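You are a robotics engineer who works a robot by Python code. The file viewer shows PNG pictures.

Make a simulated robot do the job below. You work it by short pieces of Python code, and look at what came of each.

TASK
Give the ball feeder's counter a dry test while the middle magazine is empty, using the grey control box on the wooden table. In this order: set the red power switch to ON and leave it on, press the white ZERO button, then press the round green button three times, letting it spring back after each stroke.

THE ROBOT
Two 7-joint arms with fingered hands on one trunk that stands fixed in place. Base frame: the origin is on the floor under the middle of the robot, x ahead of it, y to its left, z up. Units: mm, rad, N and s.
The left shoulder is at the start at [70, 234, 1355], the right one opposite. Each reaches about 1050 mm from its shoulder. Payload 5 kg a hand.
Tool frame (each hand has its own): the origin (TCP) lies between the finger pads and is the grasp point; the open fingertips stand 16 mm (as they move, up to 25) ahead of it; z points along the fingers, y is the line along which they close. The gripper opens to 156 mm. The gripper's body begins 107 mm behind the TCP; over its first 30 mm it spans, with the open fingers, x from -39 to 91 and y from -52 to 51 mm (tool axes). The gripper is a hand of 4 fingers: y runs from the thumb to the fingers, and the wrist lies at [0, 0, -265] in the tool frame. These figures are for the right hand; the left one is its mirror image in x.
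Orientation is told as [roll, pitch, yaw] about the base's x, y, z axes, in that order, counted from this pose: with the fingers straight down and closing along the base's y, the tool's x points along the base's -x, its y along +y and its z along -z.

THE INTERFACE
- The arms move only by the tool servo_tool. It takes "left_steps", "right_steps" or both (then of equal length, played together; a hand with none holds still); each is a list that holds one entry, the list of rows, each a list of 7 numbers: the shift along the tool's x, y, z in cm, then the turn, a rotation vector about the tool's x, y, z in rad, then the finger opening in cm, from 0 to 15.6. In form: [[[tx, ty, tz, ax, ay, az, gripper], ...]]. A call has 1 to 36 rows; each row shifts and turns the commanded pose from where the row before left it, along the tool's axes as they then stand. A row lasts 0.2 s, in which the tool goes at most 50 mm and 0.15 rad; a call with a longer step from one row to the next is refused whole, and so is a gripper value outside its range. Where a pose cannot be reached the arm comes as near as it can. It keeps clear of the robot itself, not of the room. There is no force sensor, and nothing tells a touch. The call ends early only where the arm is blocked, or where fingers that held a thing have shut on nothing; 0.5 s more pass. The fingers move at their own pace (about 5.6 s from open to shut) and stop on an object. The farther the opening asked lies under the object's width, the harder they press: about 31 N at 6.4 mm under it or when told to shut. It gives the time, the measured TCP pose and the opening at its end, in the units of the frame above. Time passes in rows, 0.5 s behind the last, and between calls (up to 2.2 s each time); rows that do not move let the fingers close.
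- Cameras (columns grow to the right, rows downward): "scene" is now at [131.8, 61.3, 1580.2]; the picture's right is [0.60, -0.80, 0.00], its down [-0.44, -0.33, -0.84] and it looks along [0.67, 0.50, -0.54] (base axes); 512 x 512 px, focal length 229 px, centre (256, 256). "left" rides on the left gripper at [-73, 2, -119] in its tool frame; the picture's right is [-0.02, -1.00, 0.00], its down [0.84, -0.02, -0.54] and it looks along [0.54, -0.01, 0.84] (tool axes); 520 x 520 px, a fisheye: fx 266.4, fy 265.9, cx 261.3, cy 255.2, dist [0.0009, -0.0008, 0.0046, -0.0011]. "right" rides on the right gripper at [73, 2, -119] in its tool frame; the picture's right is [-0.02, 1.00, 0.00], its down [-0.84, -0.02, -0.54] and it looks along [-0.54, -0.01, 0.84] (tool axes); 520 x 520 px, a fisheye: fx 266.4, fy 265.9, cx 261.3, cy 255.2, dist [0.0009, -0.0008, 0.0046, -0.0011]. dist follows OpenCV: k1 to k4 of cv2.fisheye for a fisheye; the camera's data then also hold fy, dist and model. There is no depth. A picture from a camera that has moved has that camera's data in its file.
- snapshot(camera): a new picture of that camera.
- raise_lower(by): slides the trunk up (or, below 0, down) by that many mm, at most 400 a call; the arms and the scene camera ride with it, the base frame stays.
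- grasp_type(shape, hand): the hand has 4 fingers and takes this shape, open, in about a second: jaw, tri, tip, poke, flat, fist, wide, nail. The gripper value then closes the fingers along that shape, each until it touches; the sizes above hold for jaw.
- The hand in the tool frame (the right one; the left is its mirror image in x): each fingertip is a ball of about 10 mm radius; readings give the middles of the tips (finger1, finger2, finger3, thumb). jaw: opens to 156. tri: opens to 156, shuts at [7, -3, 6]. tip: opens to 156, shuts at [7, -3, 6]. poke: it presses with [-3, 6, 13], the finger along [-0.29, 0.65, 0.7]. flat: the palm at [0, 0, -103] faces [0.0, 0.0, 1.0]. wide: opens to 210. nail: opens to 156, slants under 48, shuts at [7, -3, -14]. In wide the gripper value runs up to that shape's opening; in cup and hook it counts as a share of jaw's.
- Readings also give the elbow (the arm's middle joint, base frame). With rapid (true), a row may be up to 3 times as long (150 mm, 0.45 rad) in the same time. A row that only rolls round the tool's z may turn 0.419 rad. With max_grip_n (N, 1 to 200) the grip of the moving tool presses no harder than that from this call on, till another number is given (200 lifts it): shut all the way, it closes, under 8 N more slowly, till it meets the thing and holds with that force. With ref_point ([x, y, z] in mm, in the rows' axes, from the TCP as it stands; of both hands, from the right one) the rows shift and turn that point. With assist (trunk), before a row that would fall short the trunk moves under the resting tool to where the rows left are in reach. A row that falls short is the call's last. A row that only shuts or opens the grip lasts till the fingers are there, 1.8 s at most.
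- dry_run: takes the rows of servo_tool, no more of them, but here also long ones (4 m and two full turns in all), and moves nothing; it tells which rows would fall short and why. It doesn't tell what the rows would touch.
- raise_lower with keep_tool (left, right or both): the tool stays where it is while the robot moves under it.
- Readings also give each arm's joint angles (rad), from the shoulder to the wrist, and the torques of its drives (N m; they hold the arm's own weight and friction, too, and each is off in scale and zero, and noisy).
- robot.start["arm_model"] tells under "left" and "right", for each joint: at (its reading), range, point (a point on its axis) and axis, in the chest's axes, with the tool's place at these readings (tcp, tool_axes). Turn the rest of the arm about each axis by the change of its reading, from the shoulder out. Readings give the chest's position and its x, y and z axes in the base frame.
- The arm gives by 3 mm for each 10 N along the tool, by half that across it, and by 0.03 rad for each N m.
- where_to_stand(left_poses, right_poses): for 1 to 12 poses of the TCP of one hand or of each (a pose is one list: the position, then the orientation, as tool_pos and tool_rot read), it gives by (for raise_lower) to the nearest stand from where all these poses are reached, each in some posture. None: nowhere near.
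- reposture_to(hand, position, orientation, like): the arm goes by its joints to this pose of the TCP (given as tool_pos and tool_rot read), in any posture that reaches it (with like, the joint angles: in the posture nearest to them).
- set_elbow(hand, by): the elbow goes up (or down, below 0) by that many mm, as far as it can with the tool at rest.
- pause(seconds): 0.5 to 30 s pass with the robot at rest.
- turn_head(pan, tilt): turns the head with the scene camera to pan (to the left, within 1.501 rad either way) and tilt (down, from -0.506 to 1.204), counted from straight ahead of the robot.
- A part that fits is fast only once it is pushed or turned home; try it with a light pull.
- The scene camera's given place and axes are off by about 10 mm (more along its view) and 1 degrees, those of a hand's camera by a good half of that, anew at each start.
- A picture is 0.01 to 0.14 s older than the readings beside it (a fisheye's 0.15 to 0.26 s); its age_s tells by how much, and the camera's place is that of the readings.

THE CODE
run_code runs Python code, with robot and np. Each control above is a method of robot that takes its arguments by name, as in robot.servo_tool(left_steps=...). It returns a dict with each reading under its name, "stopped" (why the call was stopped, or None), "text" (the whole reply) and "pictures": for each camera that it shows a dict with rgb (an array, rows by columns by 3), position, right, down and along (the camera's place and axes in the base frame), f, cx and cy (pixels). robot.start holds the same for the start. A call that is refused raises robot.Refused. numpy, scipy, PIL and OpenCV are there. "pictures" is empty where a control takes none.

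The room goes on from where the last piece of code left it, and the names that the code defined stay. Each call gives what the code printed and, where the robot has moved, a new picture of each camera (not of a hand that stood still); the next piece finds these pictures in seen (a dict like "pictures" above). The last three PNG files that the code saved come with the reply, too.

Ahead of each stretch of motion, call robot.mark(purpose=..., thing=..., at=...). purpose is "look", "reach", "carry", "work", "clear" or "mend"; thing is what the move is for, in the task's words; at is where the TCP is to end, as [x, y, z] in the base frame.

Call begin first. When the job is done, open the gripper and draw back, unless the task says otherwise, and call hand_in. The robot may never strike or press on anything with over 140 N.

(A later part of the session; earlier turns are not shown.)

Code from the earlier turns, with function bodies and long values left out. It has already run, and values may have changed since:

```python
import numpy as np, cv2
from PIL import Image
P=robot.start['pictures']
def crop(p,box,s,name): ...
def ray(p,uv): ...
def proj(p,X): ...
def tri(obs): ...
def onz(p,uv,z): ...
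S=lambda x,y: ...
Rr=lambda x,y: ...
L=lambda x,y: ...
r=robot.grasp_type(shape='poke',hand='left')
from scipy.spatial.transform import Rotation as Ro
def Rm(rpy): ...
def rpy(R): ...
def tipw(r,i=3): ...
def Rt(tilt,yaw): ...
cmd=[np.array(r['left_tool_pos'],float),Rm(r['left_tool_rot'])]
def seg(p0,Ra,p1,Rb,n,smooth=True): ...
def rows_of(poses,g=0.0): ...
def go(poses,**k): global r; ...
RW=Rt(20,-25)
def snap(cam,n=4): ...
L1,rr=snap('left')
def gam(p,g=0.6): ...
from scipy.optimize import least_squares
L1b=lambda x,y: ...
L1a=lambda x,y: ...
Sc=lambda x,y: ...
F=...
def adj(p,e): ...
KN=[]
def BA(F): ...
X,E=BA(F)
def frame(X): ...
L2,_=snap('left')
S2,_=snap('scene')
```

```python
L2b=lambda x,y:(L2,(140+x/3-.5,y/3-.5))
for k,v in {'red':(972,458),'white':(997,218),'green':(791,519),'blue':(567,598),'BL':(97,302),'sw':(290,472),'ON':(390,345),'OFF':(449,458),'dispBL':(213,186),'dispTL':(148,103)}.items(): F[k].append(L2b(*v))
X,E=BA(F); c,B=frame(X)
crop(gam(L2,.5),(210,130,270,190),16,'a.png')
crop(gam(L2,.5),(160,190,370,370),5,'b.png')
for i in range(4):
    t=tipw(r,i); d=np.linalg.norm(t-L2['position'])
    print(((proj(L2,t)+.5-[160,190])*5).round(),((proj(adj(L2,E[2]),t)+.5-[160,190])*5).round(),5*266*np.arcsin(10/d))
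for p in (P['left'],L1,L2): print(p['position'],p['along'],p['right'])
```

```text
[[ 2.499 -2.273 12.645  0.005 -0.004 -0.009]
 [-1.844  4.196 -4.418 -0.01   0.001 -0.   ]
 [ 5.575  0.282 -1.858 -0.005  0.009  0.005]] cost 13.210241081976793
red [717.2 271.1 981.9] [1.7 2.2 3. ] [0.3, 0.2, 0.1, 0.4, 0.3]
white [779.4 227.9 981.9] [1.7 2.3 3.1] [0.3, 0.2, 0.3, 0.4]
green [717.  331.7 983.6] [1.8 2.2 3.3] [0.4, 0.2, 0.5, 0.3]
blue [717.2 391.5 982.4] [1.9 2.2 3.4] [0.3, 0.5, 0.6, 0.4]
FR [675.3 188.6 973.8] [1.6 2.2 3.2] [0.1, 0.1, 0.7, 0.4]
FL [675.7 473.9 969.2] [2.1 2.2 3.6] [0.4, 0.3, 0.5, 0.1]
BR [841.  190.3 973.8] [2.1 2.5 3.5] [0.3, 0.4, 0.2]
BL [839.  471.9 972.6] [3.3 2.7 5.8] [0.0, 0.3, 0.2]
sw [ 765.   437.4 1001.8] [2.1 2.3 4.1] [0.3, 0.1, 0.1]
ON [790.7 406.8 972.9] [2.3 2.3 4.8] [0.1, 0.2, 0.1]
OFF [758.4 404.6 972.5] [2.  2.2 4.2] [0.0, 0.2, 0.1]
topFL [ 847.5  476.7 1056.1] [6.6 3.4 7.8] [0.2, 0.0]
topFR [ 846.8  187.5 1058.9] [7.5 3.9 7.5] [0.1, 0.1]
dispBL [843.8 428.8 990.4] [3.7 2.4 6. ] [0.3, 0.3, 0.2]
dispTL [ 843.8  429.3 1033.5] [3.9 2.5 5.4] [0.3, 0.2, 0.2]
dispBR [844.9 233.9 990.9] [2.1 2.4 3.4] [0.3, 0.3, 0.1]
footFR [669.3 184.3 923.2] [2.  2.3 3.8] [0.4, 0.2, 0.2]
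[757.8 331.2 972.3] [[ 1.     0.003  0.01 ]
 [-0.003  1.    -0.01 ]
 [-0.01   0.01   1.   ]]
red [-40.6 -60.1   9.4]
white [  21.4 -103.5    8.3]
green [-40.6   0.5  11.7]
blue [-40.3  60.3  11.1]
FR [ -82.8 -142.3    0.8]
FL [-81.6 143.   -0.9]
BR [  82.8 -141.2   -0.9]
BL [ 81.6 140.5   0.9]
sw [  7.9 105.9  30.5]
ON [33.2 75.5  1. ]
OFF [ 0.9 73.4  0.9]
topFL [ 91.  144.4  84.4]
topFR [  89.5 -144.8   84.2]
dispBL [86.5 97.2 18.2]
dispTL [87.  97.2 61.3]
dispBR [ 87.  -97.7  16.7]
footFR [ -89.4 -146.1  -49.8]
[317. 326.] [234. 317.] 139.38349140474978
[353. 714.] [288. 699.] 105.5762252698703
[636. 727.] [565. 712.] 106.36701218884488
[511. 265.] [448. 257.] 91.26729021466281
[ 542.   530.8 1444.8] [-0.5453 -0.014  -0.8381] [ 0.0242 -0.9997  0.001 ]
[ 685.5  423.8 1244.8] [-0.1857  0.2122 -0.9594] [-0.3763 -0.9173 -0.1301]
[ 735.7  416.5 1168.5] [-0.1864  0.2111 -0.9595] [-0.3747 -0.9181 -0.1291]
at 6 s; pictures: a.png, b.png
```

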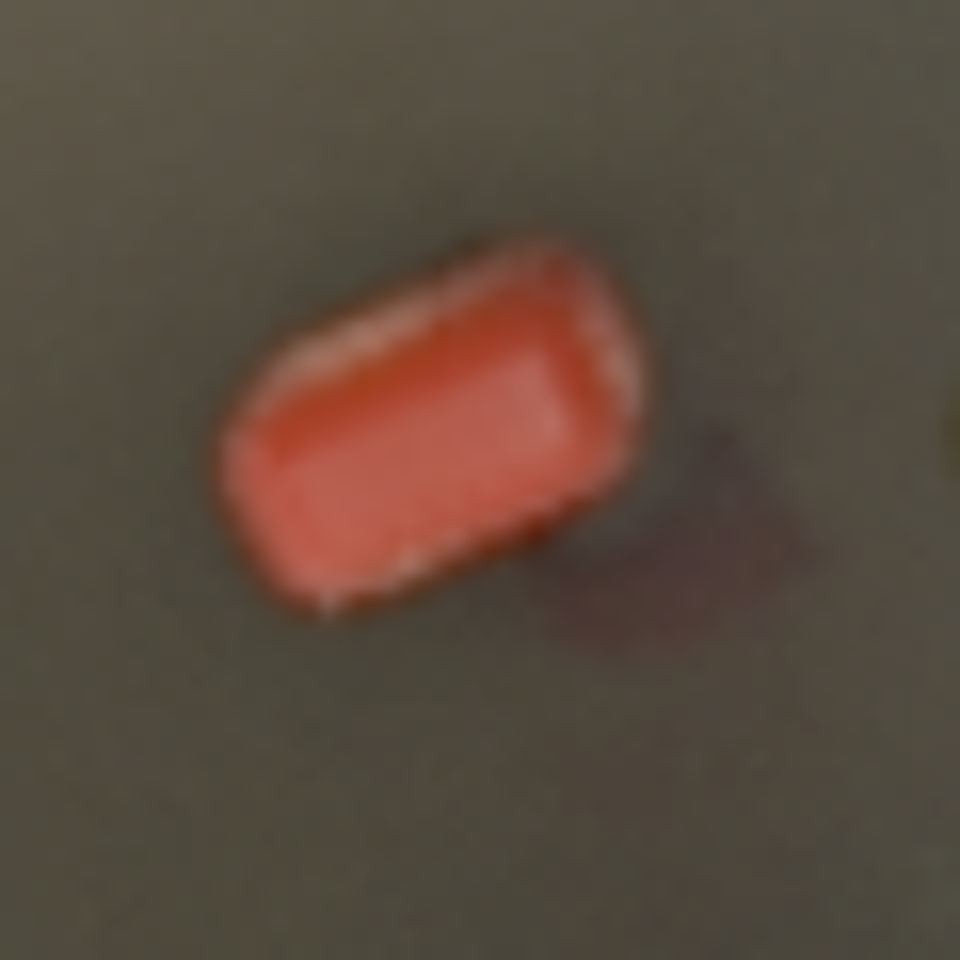

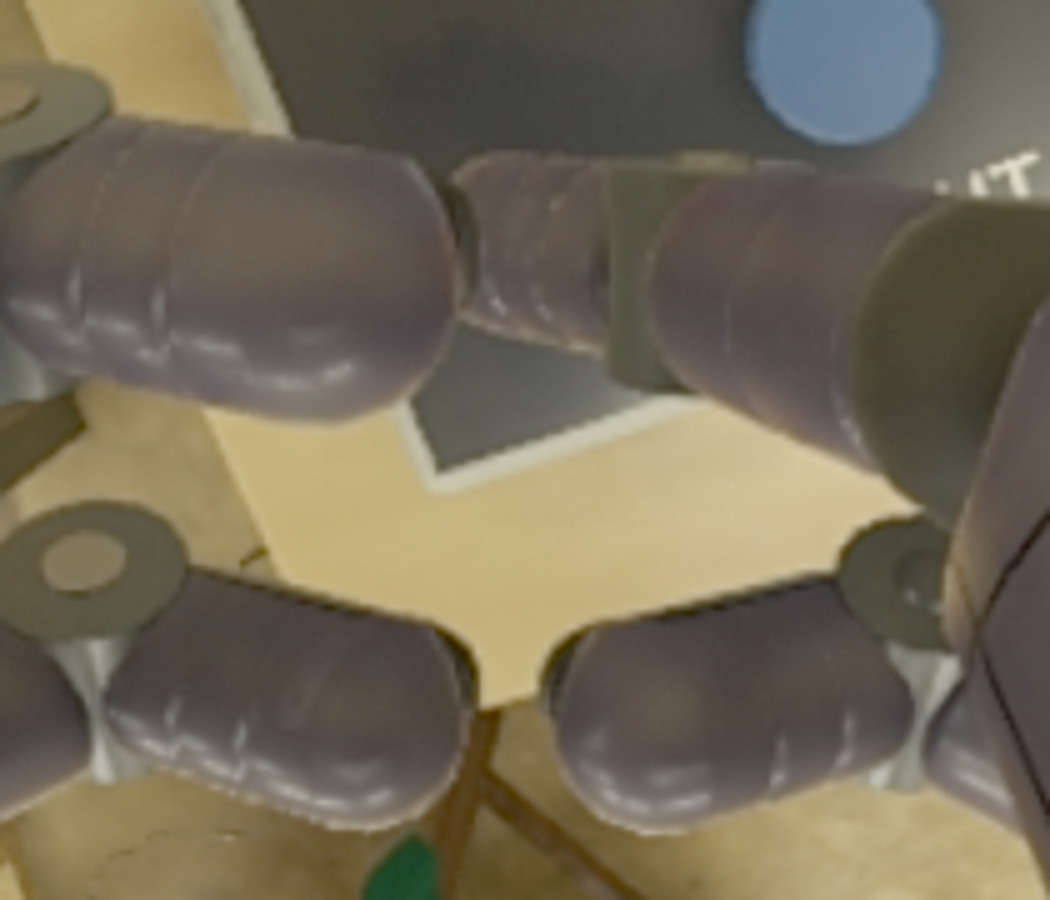

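```python
from PIL import ImageDraw
def overlay(p,box,s,name,pts,g=.5):
    im=Image.fromarray(np.asarray(gam(p,g)['rgb']).astype(np.uint8)).crop(box)
    im=im.resize((im.width*s,im.height*s),Image.BICUBIC); d=ImageDraw.Draw(im)
    for t,rad in pts:
        v=t-p['position']; v/=np.linalg.norm(v); a=np.cross(v,[1,0,0.]);a/=np.linalg.norm(a);b=np.cross(v,a)
        for th in np.linspace(0,6.283,30):
            q=(proj(p,t+rad*(a*np.cos(th)+b*np.sin(th)))+.5-box[:2])*s
            d.ellipse([q[0]-1.5,q[1]-1.5,q[0]+1.5,q[1]+1.5],fill=(0,255,255))
    if name: im.save(name)
    return im
def tips(r,h): return [np.array(r[h+'_tool_pos'])+Rm(r[h+'_tool_rot'])@np.array(t) for t in r[h+'_fingertips']]
st=robot.start
def side(ims,name):
    W=sum(i.width for i in ims);H=max(i.height for i in ims);o=Image.new('RGB',(W,H));x=0
    for i in ims:o.paste(i,(x,0));x+=i.width
    o.save(name)
for h,nm in (('left','a.png'),('right','b.png')):
    T=[(t,10) for t in tips(st,h)]
    side([overlay(P[h],(75,175,155,305),7,None,T),overlay(P[h],(370,175,450,305),7,None,T)],nm)
    print([proj(P[h],t).round(1) for t,_ in T])
T=[(t,10) for t in tips(st,'left')+tips(st,'right')]
side([overlay(P['scene'],(155,195,235,255),7,None,T),overlay(P['scene'],(355,265,410,310),7,None,T),overlay(P['scene'],(470,295,512,345),7,None,T)],'c.png')
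print([proj(P['scene'],t).round(1) for t,_ in T])
```

```text
[array([106.6, 206. ]), array([122.5, 269. ]), array([395.6, 273.8]), array([415.6, 212.6])]
[array([413. , 210.8]), array([395.7, 275. ]), array([125.8, 280.1]), array([104.7, 218.2])]
[array([176.5, 215.3]), array([163.2, 220.2]), array([207.6, 238.6]), array([220.6, 231.9]), array([363.6, 281.9]), array([369.4, 271.4]), array([471. , 306.2]), array([472. , 321.6])]
at 6 s; pictures: a.png, b.png, c.png
```

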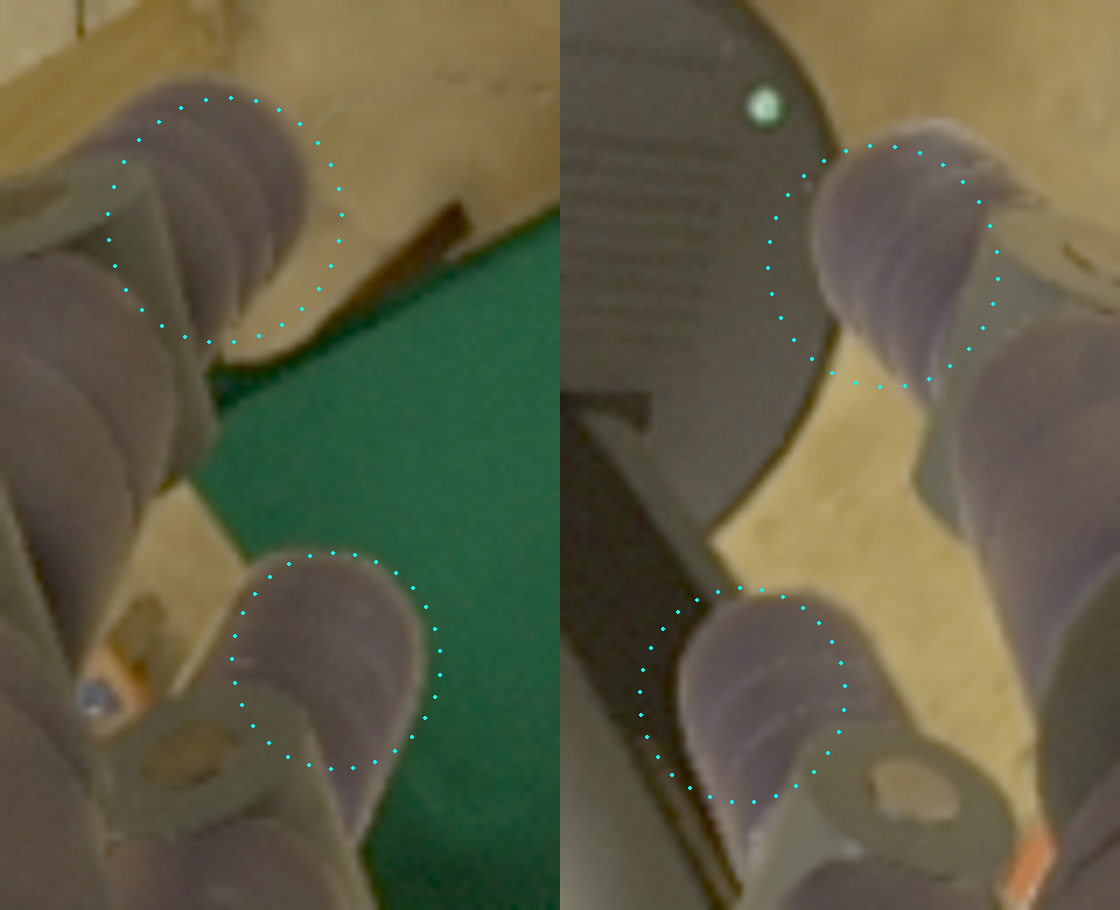

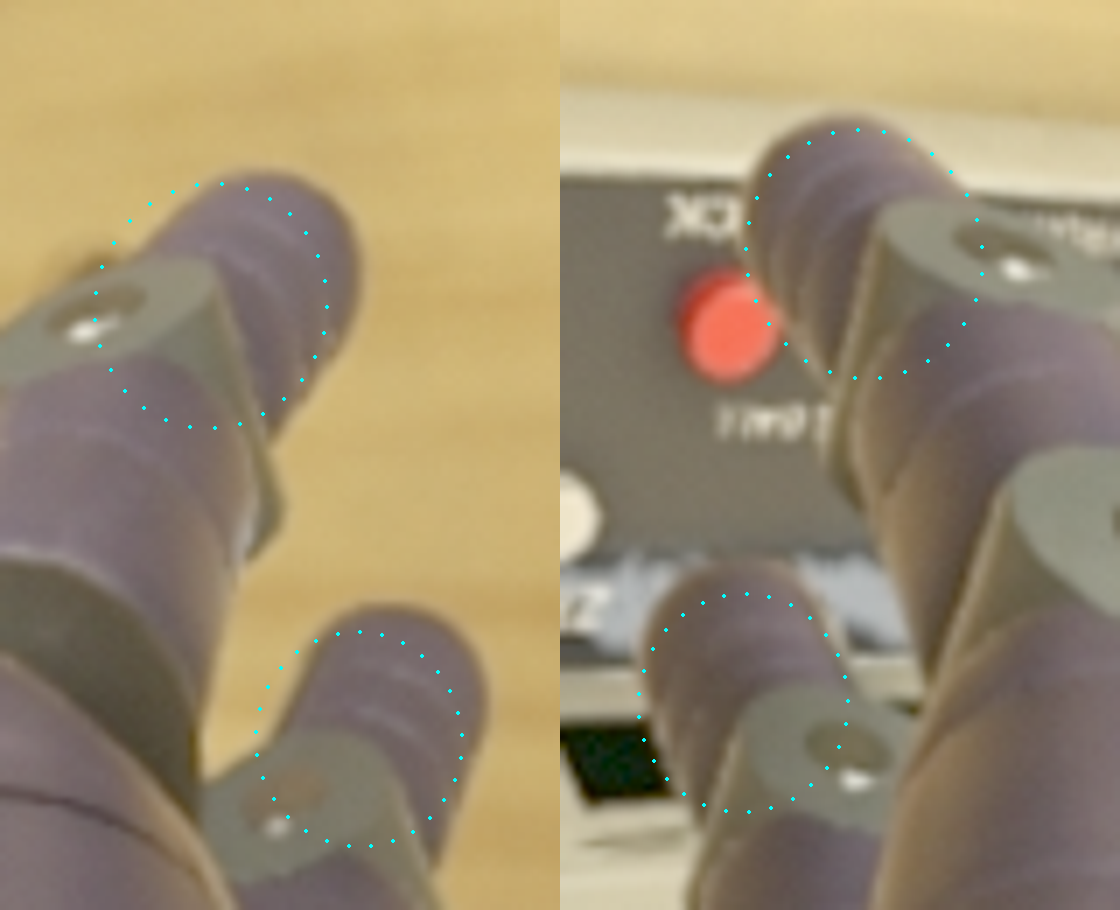

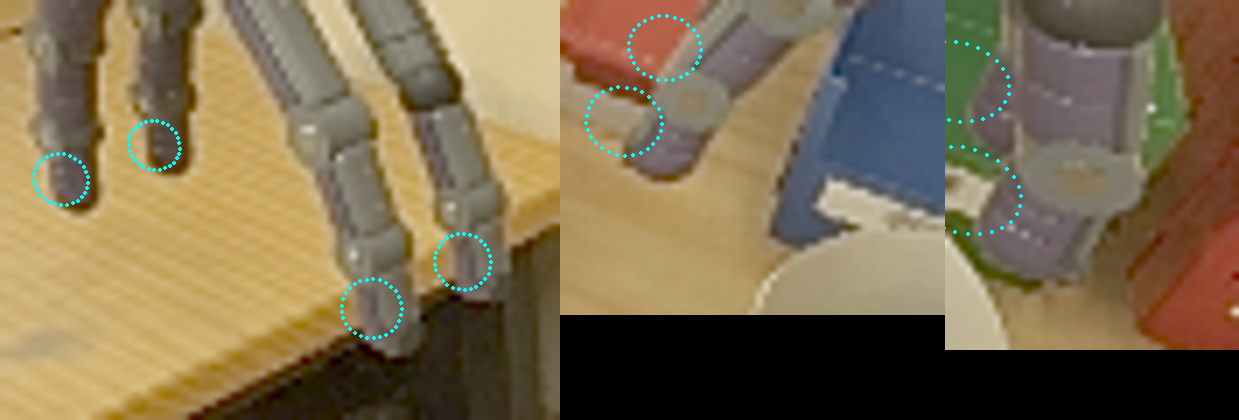

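```python
KN.clear()
for t,o in zip(tips(st,'left'),[(-4.7,-3.1),(-1.8,-.5),(5.5,.5),(6.2,-3.6)]): KN.append((P['left'],proj(P['left'],t)+o,t,1.0))
for t,o in zip(tips(st,'right'),[(-.5,-2),(.3,-5),(3.8,-4.2),(4.7,-2.2)]): KN.append((P['right'],proj(P['right'],t)+o,t,1.0))
TT=tips(st,'left')+[tips(st,'right')[0],tips(st,'right')[3]]
for t,o in zip(TT,[(9,3),(9,4),(16,16),(16,11),(38,25),(68,50)]): KN.append((P['scene'],proj(P['scene'],t)+np.array(o)/7,t,0.8))
for t,o in zip(tips(r,'left'),[(322,286),(368,727),(655,729),(520,242)]): KN.append((L2,np.array(o)/5+[160,190]-.5,t,1.5))
F['FL'].append((L2,(160+438/5-.5,190+475/5-.5)))
F['sw'][-1]=(L2,(210+425/16-.5,130+455/16-.5))
X,E=BA(F); c,B=frame(X)
print([ (proj(adj(p,E[p['cam']]),t)-uv).round(1) for p,uv,t,s in KN])
```

```text
[[-2.774 -1.577  9.822  0.007 -0.006 -0.009]
 [-3.194 -0.284 -3.086 -0.017  0.009  0.002]
 [-2.811  1.822  5.347  0.005  0.013  0.001]] cost 49.59946916287913
red [719.8 278.  975.3] [0.5 0.8 1.3] [0.3, 0.4, 0.4, 1.1, 0.8]
white [782.9 234.2 975.7] [0.6 1.  1.3] [0.3, 0.4, 0.9, 0.8]
green [719.3 339.6 977.4] [0.4 0.8 1.9] [0.3, 0.9, 1.2, 0.6]
blue [719.3 399.7 976.6] [0.4 0.5 2.1] [0.2, 1.0, 1.3, 0.5]
FR [678.1 193.8 966.2] [0.7 0.9 1.4] [0.3, 0.2, 0.8, 0.5]
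FL [677.  481.9 964.6] [0.6 0.6 1.5] [0.2, 0.3, 1.4, 1.3, 0.5]
BR [846.2 195.9 967.5] [1.1 1.1 1.7] [0.1, 0.6, 0.3]
BL [839.8 480.  970. ] [2.8 1.4 4.9] [0.1, 0.7, 0.5]
sw [ 765.3  445.7 1001.4] [0.8 0.6 3.1] [0.5, 0.6, 0.3]
ON [792.6 415.3 969.3] [1.3 0.5 3.9] [0.3, 0.5, 0.3]
OFF [760.4 413.1 968.8] [0.7 0.5 3.2] [0.3, 0.4, 0.3]
topFL [ 847.9  485.2 1053.3] [6.2 2.3 7. ] [0.4, 0.1]
topFR [ 853.5  193.6 1051.7] [6.9 3.  6.6] [0.3, 0.2]
dispBL [845.4 437.6 986.7] [3.3 0.7 5.2] [0.5, 0.3, 0.3]
dispTL [ 845.8  438.4 1028.7] [3.6 0.7 4.4] [0.2, 0.7, 0.5]
dispBR [849.9 240.3 984.8] [1.2 1.  1.7] [0.2, 0.3, 0.2]
footFR [671.7 189.8 915.3] [1.3 1.1 2.2] [0.3, 0.1, 0.1]
[760.3 337.9 967.1] [[ 1.     0.013  0.02 ]
 [-0.013  1.     0.002]
 [-0.02  -0.002  1.   ]]
red [-41.1 -59.4   9.1]
white [  21.4 -104.     8.3]
green [-40.7   2.2  11.2]
blue [-40.   62.4  10.2]
FR [ -84. -143.    1.]
FL [-81.4 145.1  -1.1]
BR [  84.  -143.1   -1. ]
BL [ 81.4 141.1   1.1]
sw [  7.1 107.7  34. ]
ON [33.3 77.   1.5]
OFF [ 1.1 75.2  1.6]
topFL [ 91.3 146.3  84.1]
topFR [  92.9 -145.4   83. ]
dispBL [86.8 98.5 17.7]
dispTL [88.  99.5 59.7]
dispBR [ 88.7 -98.8  16.1]
footFR [ -91.5 -147.   -49.7]
[array([ 0.6, -0.9]), array([-2. , -0.6]), array([-1.2, -2. ]), array([-1.1,  0.4]), array([-0. , -0.7]), array([-0.7,  0.5]), array([0.3, 0.5]), array([-0.1, -0.7]), array([0.4, 0.5]), array([0.2, 0.3]), array([-0.4, -0.7]), array([-0.2, -0. ]), array([-0.3,  0.5]), array([ 0.1, -0.2]), array([1.6, 3.8]), array([-1.3, -1.6]), array([0.5, 0.2]), array([0.1, 2. ])]
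at 6 s; pictures: none, as the robot has not moved
```

```python
off=RW@np.array([-0.2,-0.5,6.2])
def T(b): return np.array(b,float)-off
tg=T([739,444,994])
robot.mark(purpose="reach",thing="red power switch",at=[float(v) for v in tg.round()])
go(seg(cmd[0],cmd[1],tg,RW,5))
print('ball',tipw(r))
L3,_=snap('left'); L3['cam']=2
S3,_=snap('scene'); S3['cam']=0
overlay(adj(L3,E[2]),(190,130,340,280),6,'a.png',[(tipw(r),10),(tipw(r)+[30,0,0],10),(X['sw'],1)])
crop(gam(S3,.7),(245,245,325,325),12,'b.png')
```

```text
stopped None t 7.4 cmd [736.9 444.5 999.8] [ 0.153 -0.315 -0.461]
  left_tool_pos [736.0, 444.0, 1000.5]
  left_tool_rot [0.153, -0.316, -0.459]
  left_fingertips [[-22.0, 14.0, -40.3], [22.2, 13.7, -38.7], [21.8, -12.5, -40.0], [-0.2, -0.5, 6.2]]
  left_joint angles [-1.021, 2.217, 0.44, 1.321, -1.054, 0.702, -1.927]
  left_joint torques [23.96, 7.61, 10.37, -6.19, 1.17, -0.43, -0.06]
  left_elbow [275.3, 506.8, 1446.7]
  chest position [-0.2, 0.4, 1354.4]
ball [738.09850541 443.46569481 994.66555118]
at 7 s; pictures: scene, left, a.png, b.png
```

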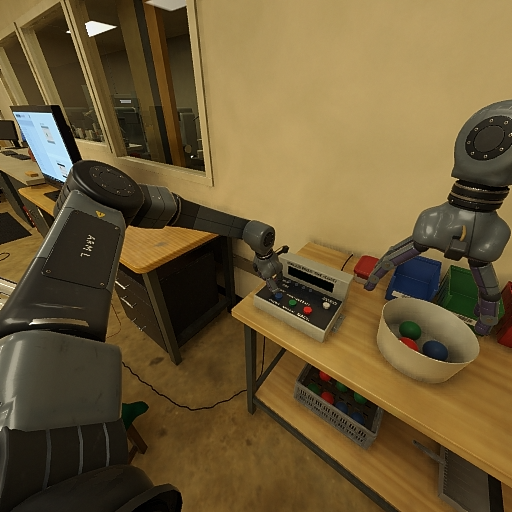

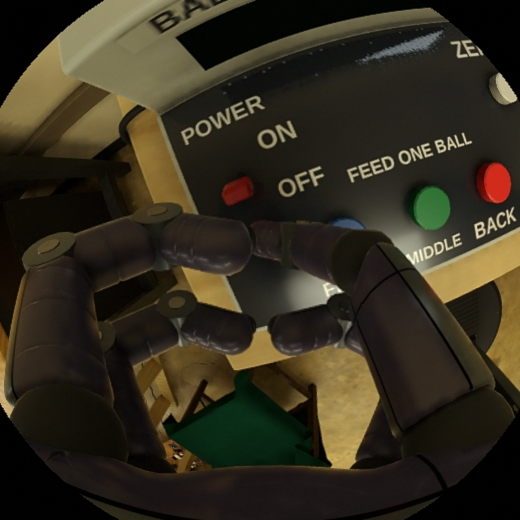

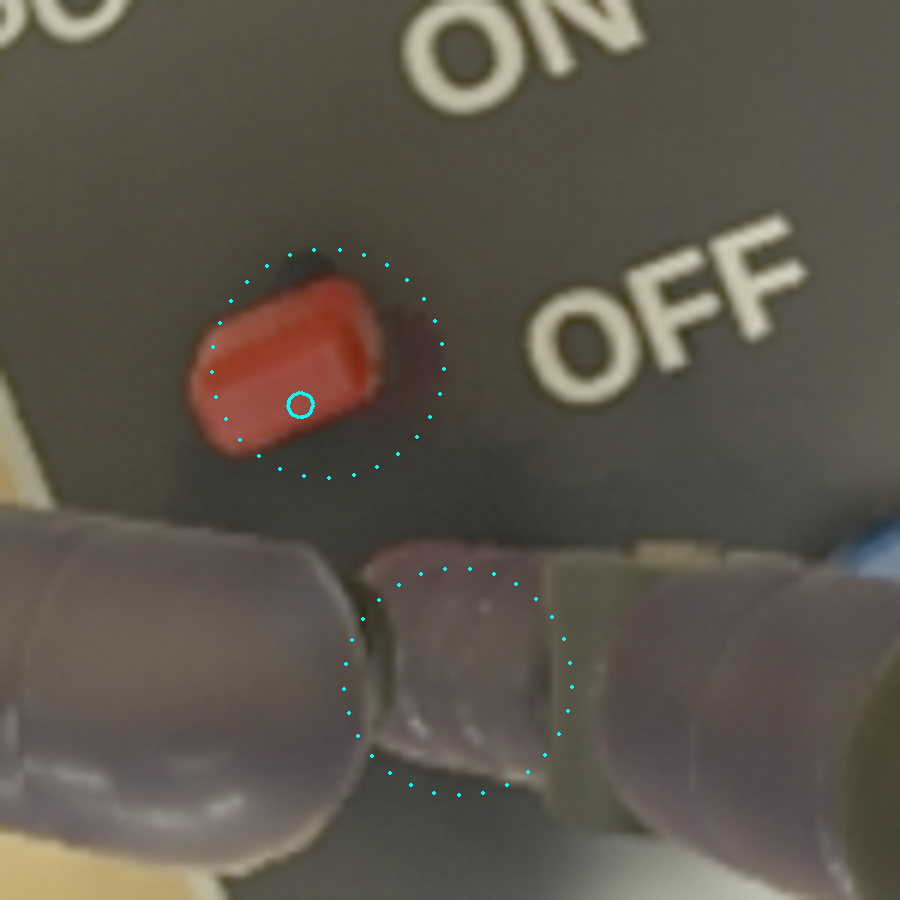

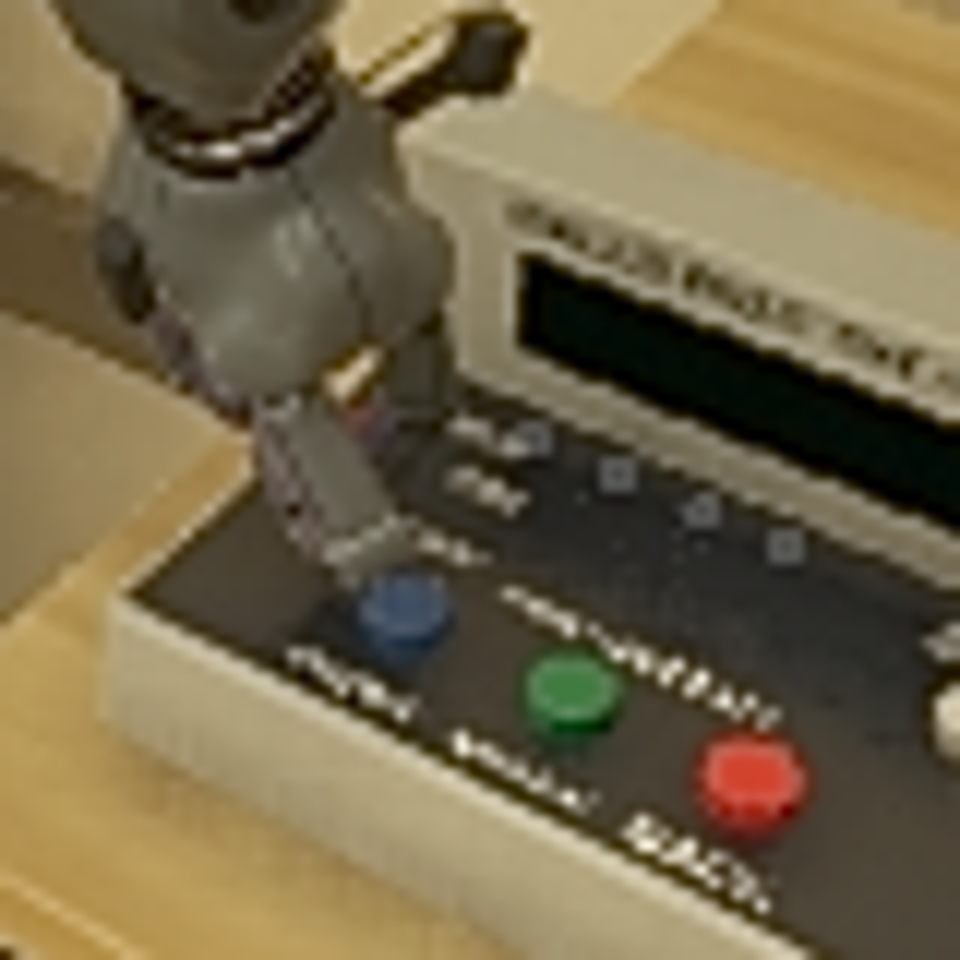

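```python
crop(gam(L3,.8),(140,0,520,260),3,'a.png')
for k in X: print(k,((proj(adj(L3,E[2]),X[k])+.5-[140,0])*3).round(0))
print(L3['position'],np.array(r['left_tool_pos'])+Rm(r['left_tool_rot'])@np.array([-72.4,1.7,-119.9]))
F['sw'].append((L3,(190+288/6-.5,130+392/6-.5)))
for k in ['sw']: print(tri([(adj(p,E[p['cam']]),uv) for p,uv in F[k]]))
```

```text
red [1077.  549.]
white [1106.  265.]
green [886. 628.]
blue [628. 724.]
FR [1253.  619.]
FL [340. 993.]
BR [1066.   59.]
BL [ 67. 352.]
sw [300. 593.]
ON [420. 410.]
OFF [491. 551.]
topFL [-230.  220.]
topFR [1244. -111.]
dispBL [203. 212.]
dispTL [112. 111.]
dispBR [988.  16.]
footFR [1154.  618.]
[ 760.2  414.7 1135.4] [ 757.25467473  414.98705024 1135.87779563]
(array([766.5, 446.5, 997.8]), [0.5, 0.8, 0.7, 0.6])
at 7 s; pictures: a.png
```

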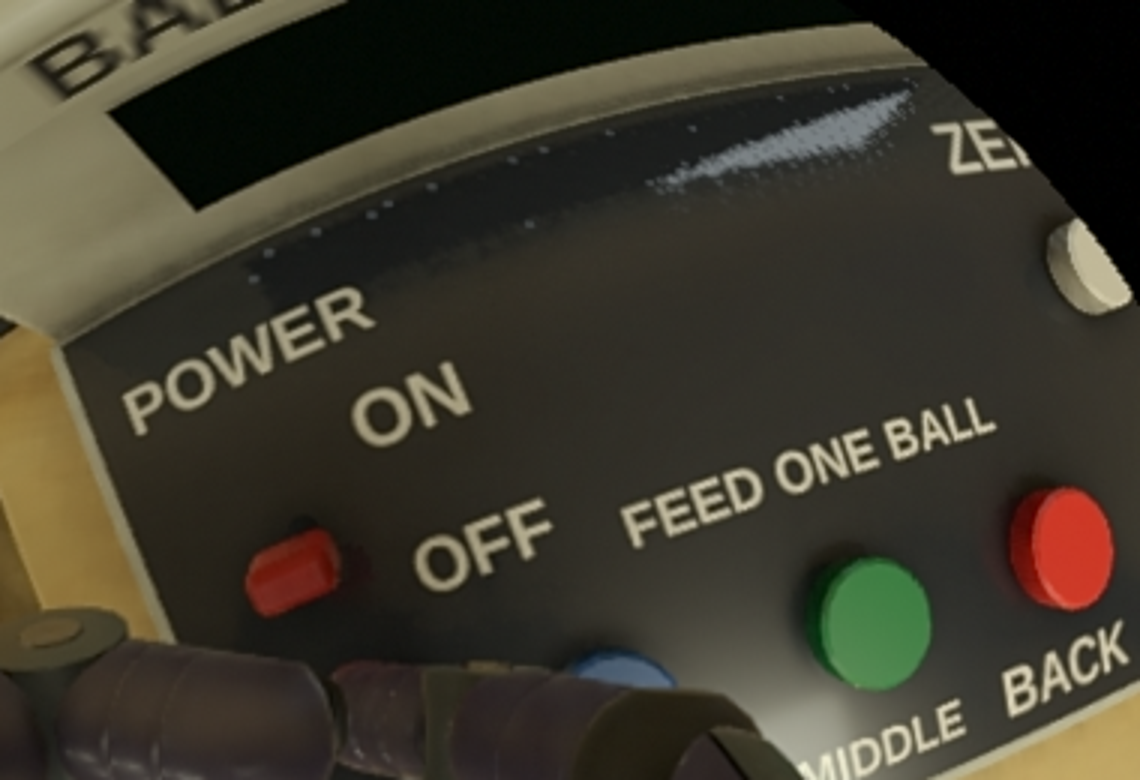

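```python
L3b=lambda x,y:(L3,(140+x/3-.5,y/3-.5))
for k,v in {'red':(1069,548),'green':(877,623),'BL':(62,349),'ON':(411,406),'OFF':(482,546),'dispBL':(196,212),'dispTL':(106,112)}.items(): F[k].append(L3b(*v))
X,E=BA(F); c,B=frame(X)
assert abs(X['sw'][2]-998)<4 and abs(X['sw'][1]-446.5)<2.5
tg=T([769,447.5,992])
robot.mark(purpose="work",thing="red power switch",at=[float(v) for v in tg.round()])
go([(T(b),RW) for b in ([743,446.3,992.5],[749,447.5,991],[755,447.5,991],[761,447.5,991.5],[766,447.5,992],[769,447.5,992])])
print('ball',tipw(r))
L4,_=snap('left'); L4['cam']=2
S4,_=snap('scene'); S4['cam']=0
overlay(adj(L4,E[2]),(190,130,340,280),6,'a.png',[(tipw(r),10),(X['sw'],1)])
crop(gam(S4,.8),(245,245,355,345),9,'b.png')
```

```text
[[-2.805 -2.658  9.621  0.005 -0.006 -0.008]
 [-2.99  -0.014 -3.097 -0.015  0.008  0.002]
 [-1.974  1.803  5.266  0.004  0.007  0.   ]] cost 78.6074178141348
red [719.9 278.2 972.7] [0.4 0.7 1.1] [0.4, 0.3, 0.5, 1.4, 1.3, 1.1]
white [783.  234.3 974.3] [0.6 0.9 1.3] [0.2, 0.4, 1.1, 0.9]
green [719.7 339.1 973.2] [0.4 0.7 1.4] [0.6, 0.7, 1.5, 1.5, 1.0]
blue [719.3 400.1 975.1] [0.4 0.5 2. ] [0.2, 1.2, 1.5, 0.7]
FR [678.2 194.2 964. ] [0.7 0.9 1.4] [0.3, 0.2, 0.9, 0.5]
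FL [676.9 482.9 963.2] [0.5 0.6 1.5] [0.2, 0.3, 1.4, 1.5, 0.8]
BR [846.7 195.9 965.6] [1.1 1.1 1.7] [0.1, 0.6, 0.4]
BL [841.4 481.3 968.8] [1.9 1.2 3.4] [0.5, 0.4, 1.2, 0.9]
sw [766.7 446.8 997.4] [0.4 0.5 2. ] [0.3, 0.8, 1.2, 0.8]
ON [794.8 416.2 964.1] [0.9 0.4 3.1] [0.1, 0.7, 1.4, 1.1]
OFF [761.8 413.9 963.7] [0.4 0.4 2.3] [0.1, 0.7, 1.4, 1.1]
topFL [ 851.4  486.7 1049.9] [6.3 2.4 7. ] [0.2, 0.0]
topFR [ 853.8  193.6 1050.1] [7.  3.  6.6] [0.2, 0.1]
dispBL [845.7 438.4 987. ] [2.8 0.7 4.5] [0.7, 0.5, 0.9, 1.0]
dispTL [ 844.6  438.5 1030.6] [2.7 0.7 3.2] [0.3, 0.7, 1.0, 0.5]
dispBR [850.4 240.3 983.1] [1.1 1.  1.7] [0.2, 0.4, 0.3]
footFR [671.7 190.3 912.3] [1.2 1.  2.1] [0.2, 0.2, 0.2]
[760.8 338.6 965.4] [[ 1.     0.011  0.021]
 [-0.012  1.     0.004]
 [-0.021 -0.004  1.   ]]
red [-41.4 -59.9   8.5]
white [  21.2 -104.5    8.9]
green [-40.9   1.1   8.7]
blue [-40.5  62.   10.3]
FR [ -84.3 -143.4    1. ]
FL [-82.3 145.3  -1. ]
BR [  84.3 -143.6   -1. ]
BL [ 82.3 141.8   1.1]
sw [  7.8 108.3  31.4]
ON [34.9 77.3 -2.4]
OFF [ 1.9 75.3 -2.1]
topFL [ 94.1 147.4  81.9]
topFR [  93.2 -145.6   83.3]
dispBL [86.5 98.9 19.3]
dispTL [86.3 99.3 62.9]
dispBR [ 88.9 -99.2  16.2]
footFR [ -91.9 -147.4  -50.6]
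stopped None t 9.0 cmd [766.9 448.  997.8] [ 0.153 -0.315 -0.461]
  left_tool_pos [768.7, 448.4, 997.6]
  left_tool_rot [0.153, -0.316, -0.459]
  left_fingertips [[-22.0, 14.0, -40.3], [22.2, 13.7, -38.7], [21.8, -12.5, -40.0], [-0.2, -0.5, 6.2]]
  left_joint angles [-1.098, 2.299, 0.449, 1.196, -0.922, 0.7, -2.016]
  left_joint torques [26.84, 6.86, 9.88, -7.15, 1.08, -0.53, 0.06]
  left_elbow [302.0, 484.7, 1442.7]
  chest position [-0.2, 0.4, 1354.5]
ball [770.79850541 447.86569481 991.76555118]
at 9 s; pictures: scene, left, a.png, b.png
```

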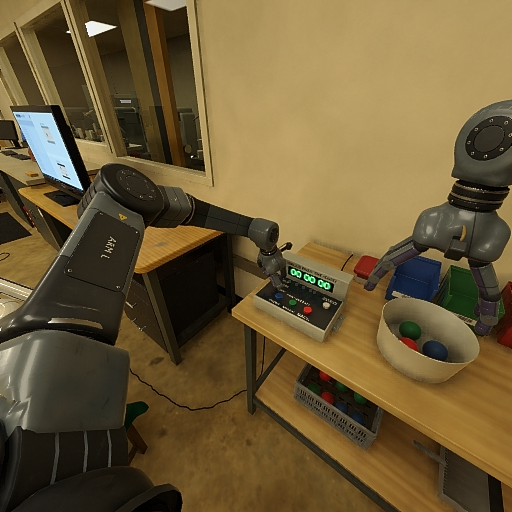

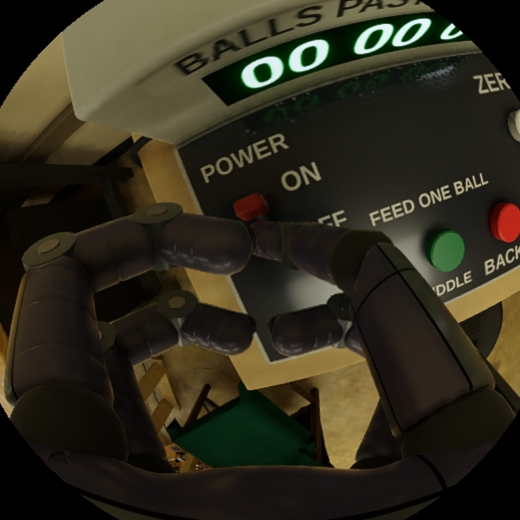

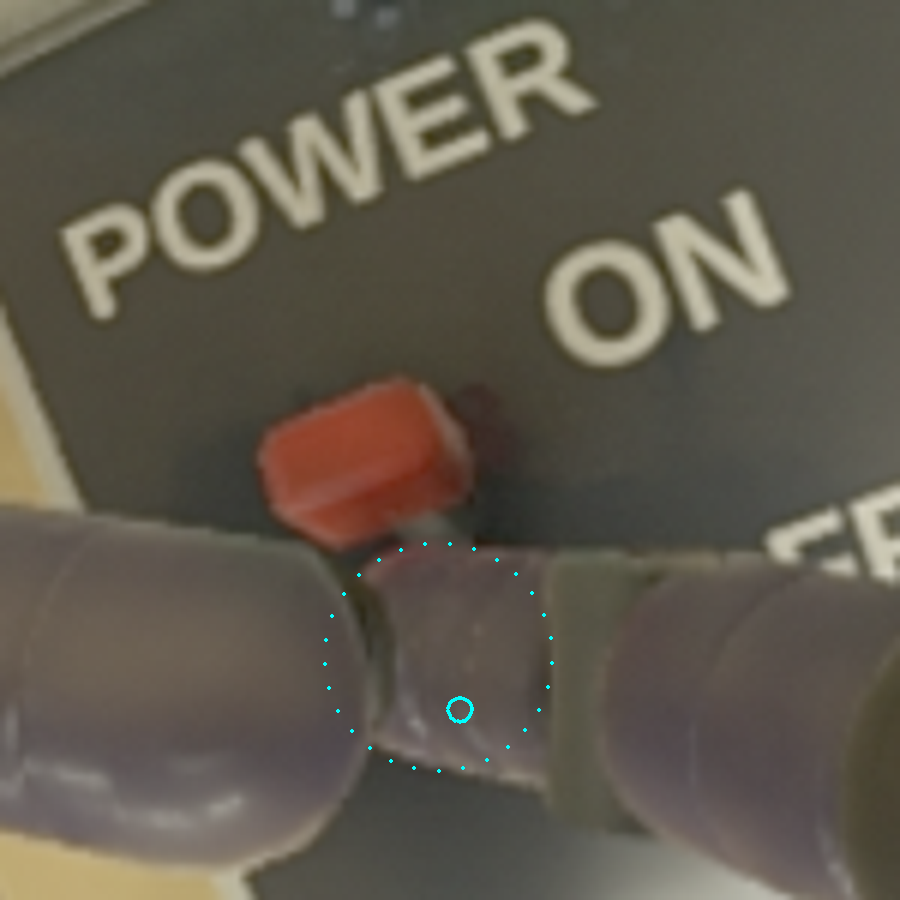

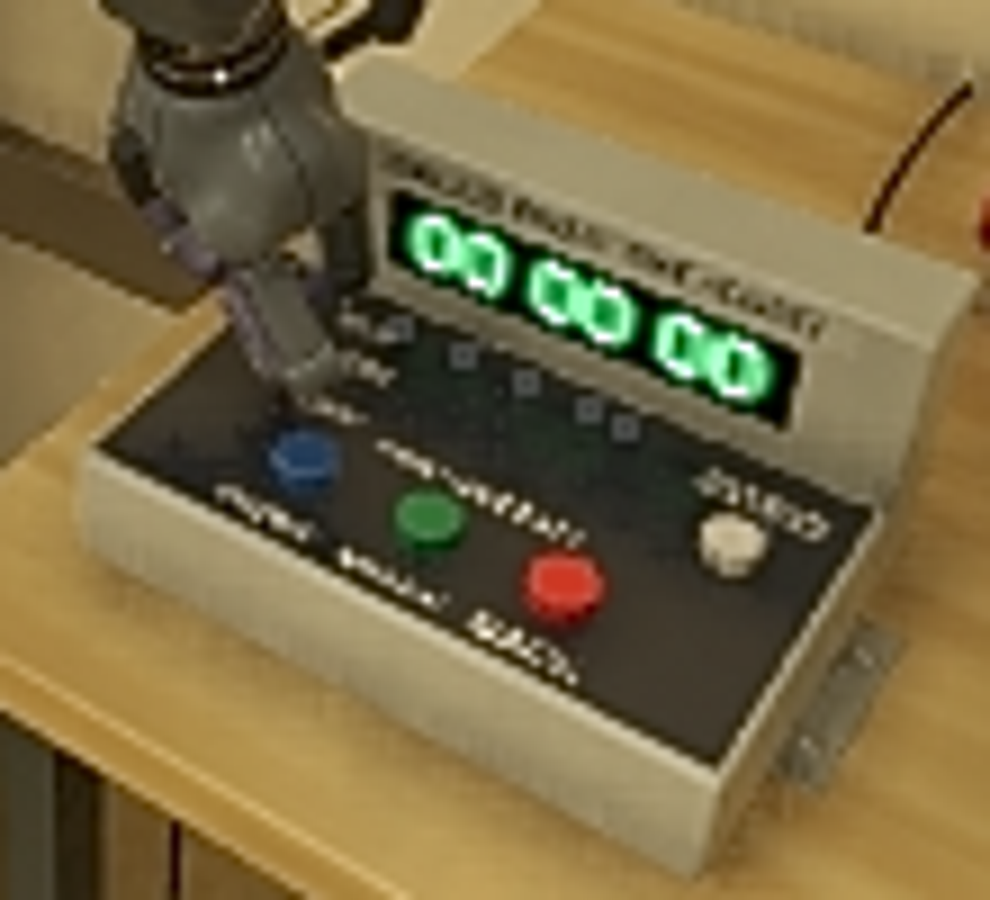

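```python
def bez(pts,n):
    pts=[np.array(p,float) for p in pts]; out=[]
    for i in range(1,n+1):
        s=i/n; s=s*s*(3-2*s); q=pts
        while len(q)>1: q=[a+(b-a)*s for a,b in zip(q,q[1:])]
        out.append((q[0],RW))
    return out
tg=T([770,250,1015])
robot.mark(purpose="reach",thing="white ZERO button",at=[float(v) for v in tg.round()])
go(bez([cmd[0],T([745,425,1025]),T([755,300,1035]),tg],10))
print('ball',tipw(r))
L5,_=snap('left'); L5['cam']=2
overlay(adj(L5,E[2]),(200,120,350,270),6,'a.png',[(tipw(r),10),(X['white'],1),(X['white'],11)])
print(L5['position'])
```

```text
stopped None t 11.5 cmd [ 767.9  250.5 1020.8] [ 0.153 -0.315 -0.461]
  left_tool_pos [768.0, 252.7, 1020.8]
  left_tool_rot [0.153, -0.316, -0.459]
  left_fingertips [[-22.0, 14.0, -40.3], [22.2, 13.7, -38.7], [21.8, -12.5, -40.0], [-0.2, -0.5, 6.2]]
  left_joint angles [-1.066, 2.539, 0.553, 1.354, -1.112, 0.724, -1.531]
  left_joint torques [27.47, 3.25, 9.92, -7.56, 1.1, -0.44, -0.04]
  left_elbow [344.0, 415.8, 1475.3]
  chest position [-0.0, 0.6, 1354.3]
ball [ 770.09850541  252.16569481 1014.96555118]
[ 790.4  221.4 1156. ]
at 11 s; pictures: scene, left, a.png
```

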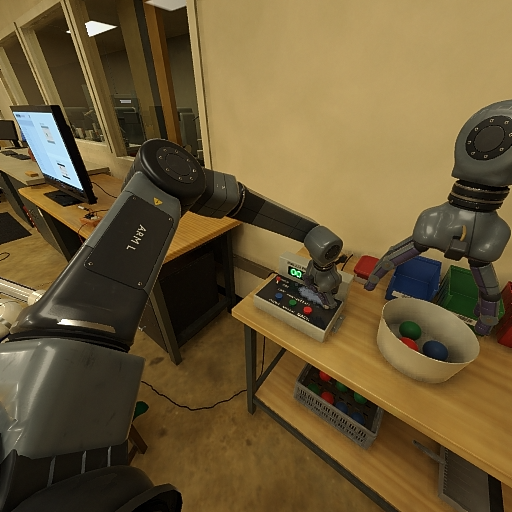

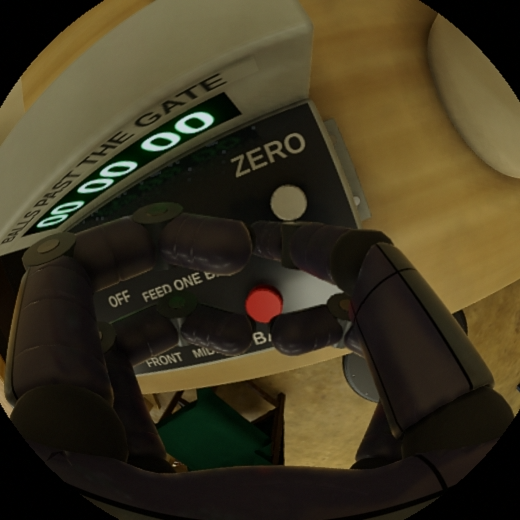

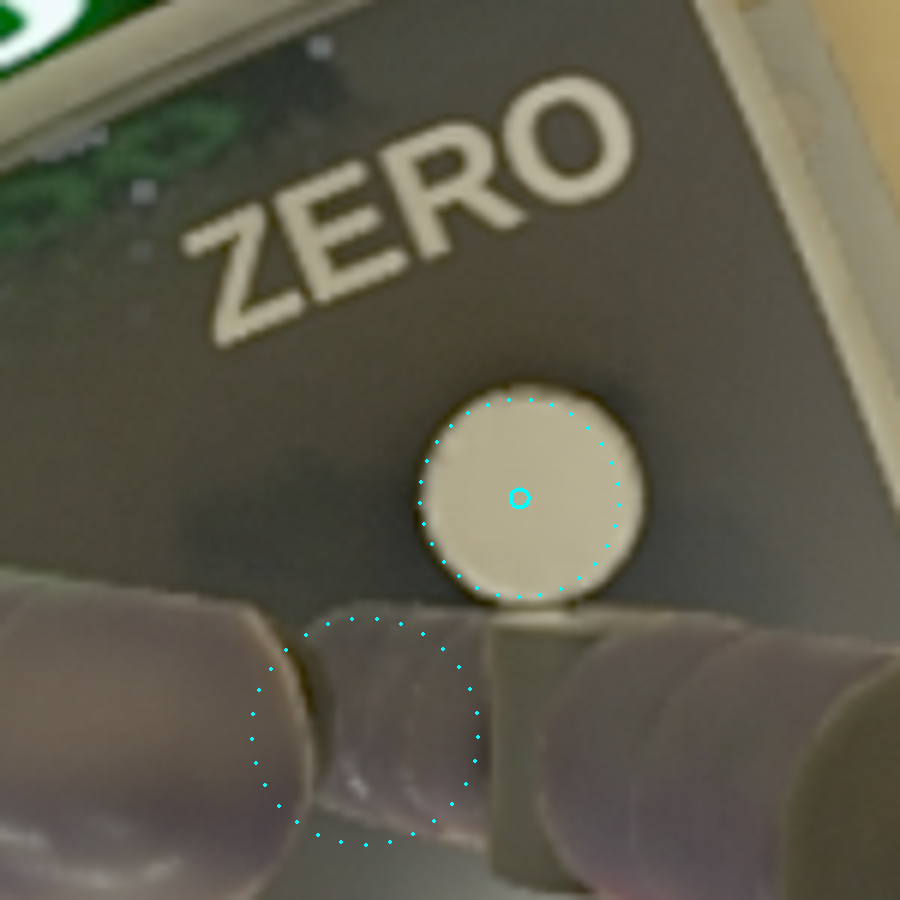

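```python
crop(gam(L5,.8),(90,80,340,340),4,'a.png')
for k in X: print(k,((proj(adj(L5,E[2]),X[k])+.5-[90,80])*4).round(0))
F['white'].append((L5,(200+531/6-.5,120+494/6-.5)))
print(tri([(adj(p,E[p['cam']]),uv) for p,uv in F['white'] if p['cam']==2]))
```

```text
red [686. 901.]
white [786. 492.]
green [412. 984.]
blue [ 198. 1045.]
FR [1160.  928.]
FL [  98. 1191.]
BR [854.  84.]
BL [-179.  678.]
sw [-74. 948.]
ON [ 35. 757.]
OFF [100. 879.]
topFL [-446.  728.]
topFR [ 859. -220.]
dispBL [-159.  614.]
dispTL [-305.  659.]
dispBR [591. 131.]
footFR [1122.  853.]
(array([783.3, 233.3, 973.3]), [1.3, 0.8, 0.5])
at 11 s; pictures: a.png
```

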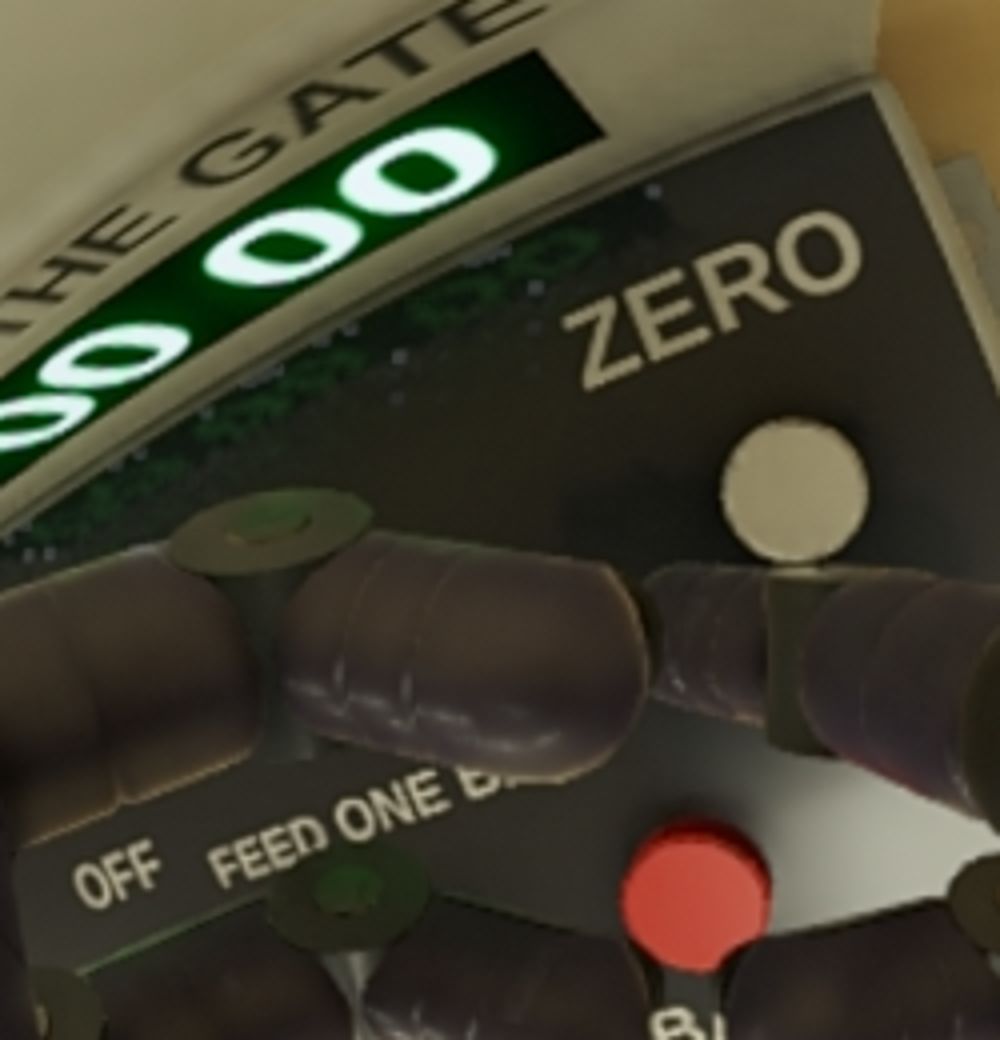

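```python
L5b=lambda x,y:(L5,(90+x/4-.5,80+y/4-.5))
for k,v in {'red':(694,905),'BR':(870,91),'OFF':(118,877),'dispBR':(607,137)}.items(): F[k].append(L5b(*v))
X,E=BA(F); c,B=frame(X)
AM=robot.start['arm_model']['left']
def fk(q):
    R=np.eye(3);t=np.zeros(3);ax=[];pt=[]
    for i in range(7):
        a=R@np.array(AM['axis'][i]);a/=np.linalg.norm(a);p=R@np.array(AM['point'][i])+t;ax.append(a);pt.append(p)
        Q=Ro.from_rotvec(a*(q[i]-AM['at'][i])).as_matrix();R=Q@R;t=Q@(t-p)+p
    tc=R@np.array(AM['tcp'])+t
    return tc,np.array([np.cross(a,tc+off-p)/1000 for a,p in zip(ax,pt)])
print(fk(r['left_joint angles']))
rfree=r
```

```text
[[-4.328 -4.136  9.531  0.002 -0.004 -0.006]
 [-2.479  0.643 -3.108 -0.011  0.005  0.003]
 [-1.384  1.701  4.9    0.004  0.003  0.004]] cost 95.18502960567466
red [719.  277.6 972. ] [0.4 0.4 0.7] [0.4, 0.4, 0.7, 1.6, 1.0, 1.2, 0.7]
white [782.7 232.9 972.7] [0.4 0.4 0.9] [0.4, 0.2, 1.0, 1.2, 0.4]
green [719.2 338.8 972.6] [0.4 0.7 1.4] [0.5, 1.0, 1.6, 1.4, 1.0]
blue [719.2 399.9 974.6] [0.4 0.5 2. ] [0.3, 1.2, 1.7, 0.7]
FR [677.1 193.6 963. ] [0.7 0.8 1.3] [0.4, 0.1, 1.3, 0.6]
FL [677.  483.1 962.7] [0.5 0.6 1.4] [0.3, 0.6, 1.4, 1.7, 0.9]
BR [845.2 193.7 964.2] [0.6 0.5 1.5] [0.2, 0.7, 1.4, 0.8]
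BL [842.2 481.1 968.3] [1.9 1.2 3.4] [0.7, 0.5, 1.1, 0.9]
sw [766.9 446.6 997.3] [0.4 0.5 1.9] [0.5, 0.9, 1.2, 0.7]
ON [795.1 415.9 963.2] [0.9 0.4 3. ] [0.1, 0.8, 1.4, 1.1]
OFF [762.  413.5 960. ] [0.4 0.4 1. ] [0.6, 1.5, 1.0, 1.2, 1.3]
topFL [ 854.5  486.9 1047.1] [6.3 2.4 7.1] [0.0, 0.0]
topFR [ 852.8  192.4 1049.2] [6.9 2.9 6.6] [0.3, 0.2]
dispBL [846.9 437.9 985.6] [2.8 0.7 4.5] [0.8, 0.6, 0.9, 1.0]
dispTL [ 845.2  437.9 1030.2] [2.7 0.6 3.2] [0.5, 0.7, 1.0, 0.6]
dispBR [849.5 238.4 981.3] [0.6 0.4 1.3] [0.1, 0.6, 1.1, 0.6]
footFR [670.3 189.5 911.8] [1.2 1.  2.1] [0.2, 0.2, 0.3]
[760.4 337.9 964.5] [[ 1.     0.005  0.02 ]
 [-0.005  1.     0.007]
 [-0.02  -0.007  1.   ]]
red [-41.5 -60.    8.7]
white [  22.  -105.     8.5]
green [-40.9   1.2   8.9]
blue [-40.6  62.3  10.5]
FR [ -84.1 -143.9    1.1]
FL [-82.6 145.7  -1.1]
BR [  84.1 -144.6   -1.1]
BL [ 82.6 142.8   1.1]
sw [  7.7 108.9  31.9]
ON [35.1 77.8 -2.5]
OFF [ 1.9 75.6 -5.1]
topFL [ 96.6 149.1  79.6]
topFR [  93.4 -145.4   83.7]
dispBL [87.5 99.8 18.6]
dispTL [ 86.7 100.   63.3]
dispBR [ 89.  -99.8  15.6]
footFR [ -91.9 -148.2  -49.9]
(array([ 768.65071284,  252.49682624, -333.50721805]), array([[ 0.33946263, -0.00014019,  0.70094299],
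       [ 0.01628363, -0.44931694,  0.00892683],
       [ 0.19981432, -0.52414687,  0.38372347],
       [-0.43761732, -0.3720193 , -0.27032872],
       [-0.04935516, -0.18296661,  0.02982549],
       [-0.22633935,  0.12338652, -0.08293625],
       [ 0.00052381, -0.00007162,  0.00019185]]))
at 11 s; pictures: none, as the robot has not moved
```

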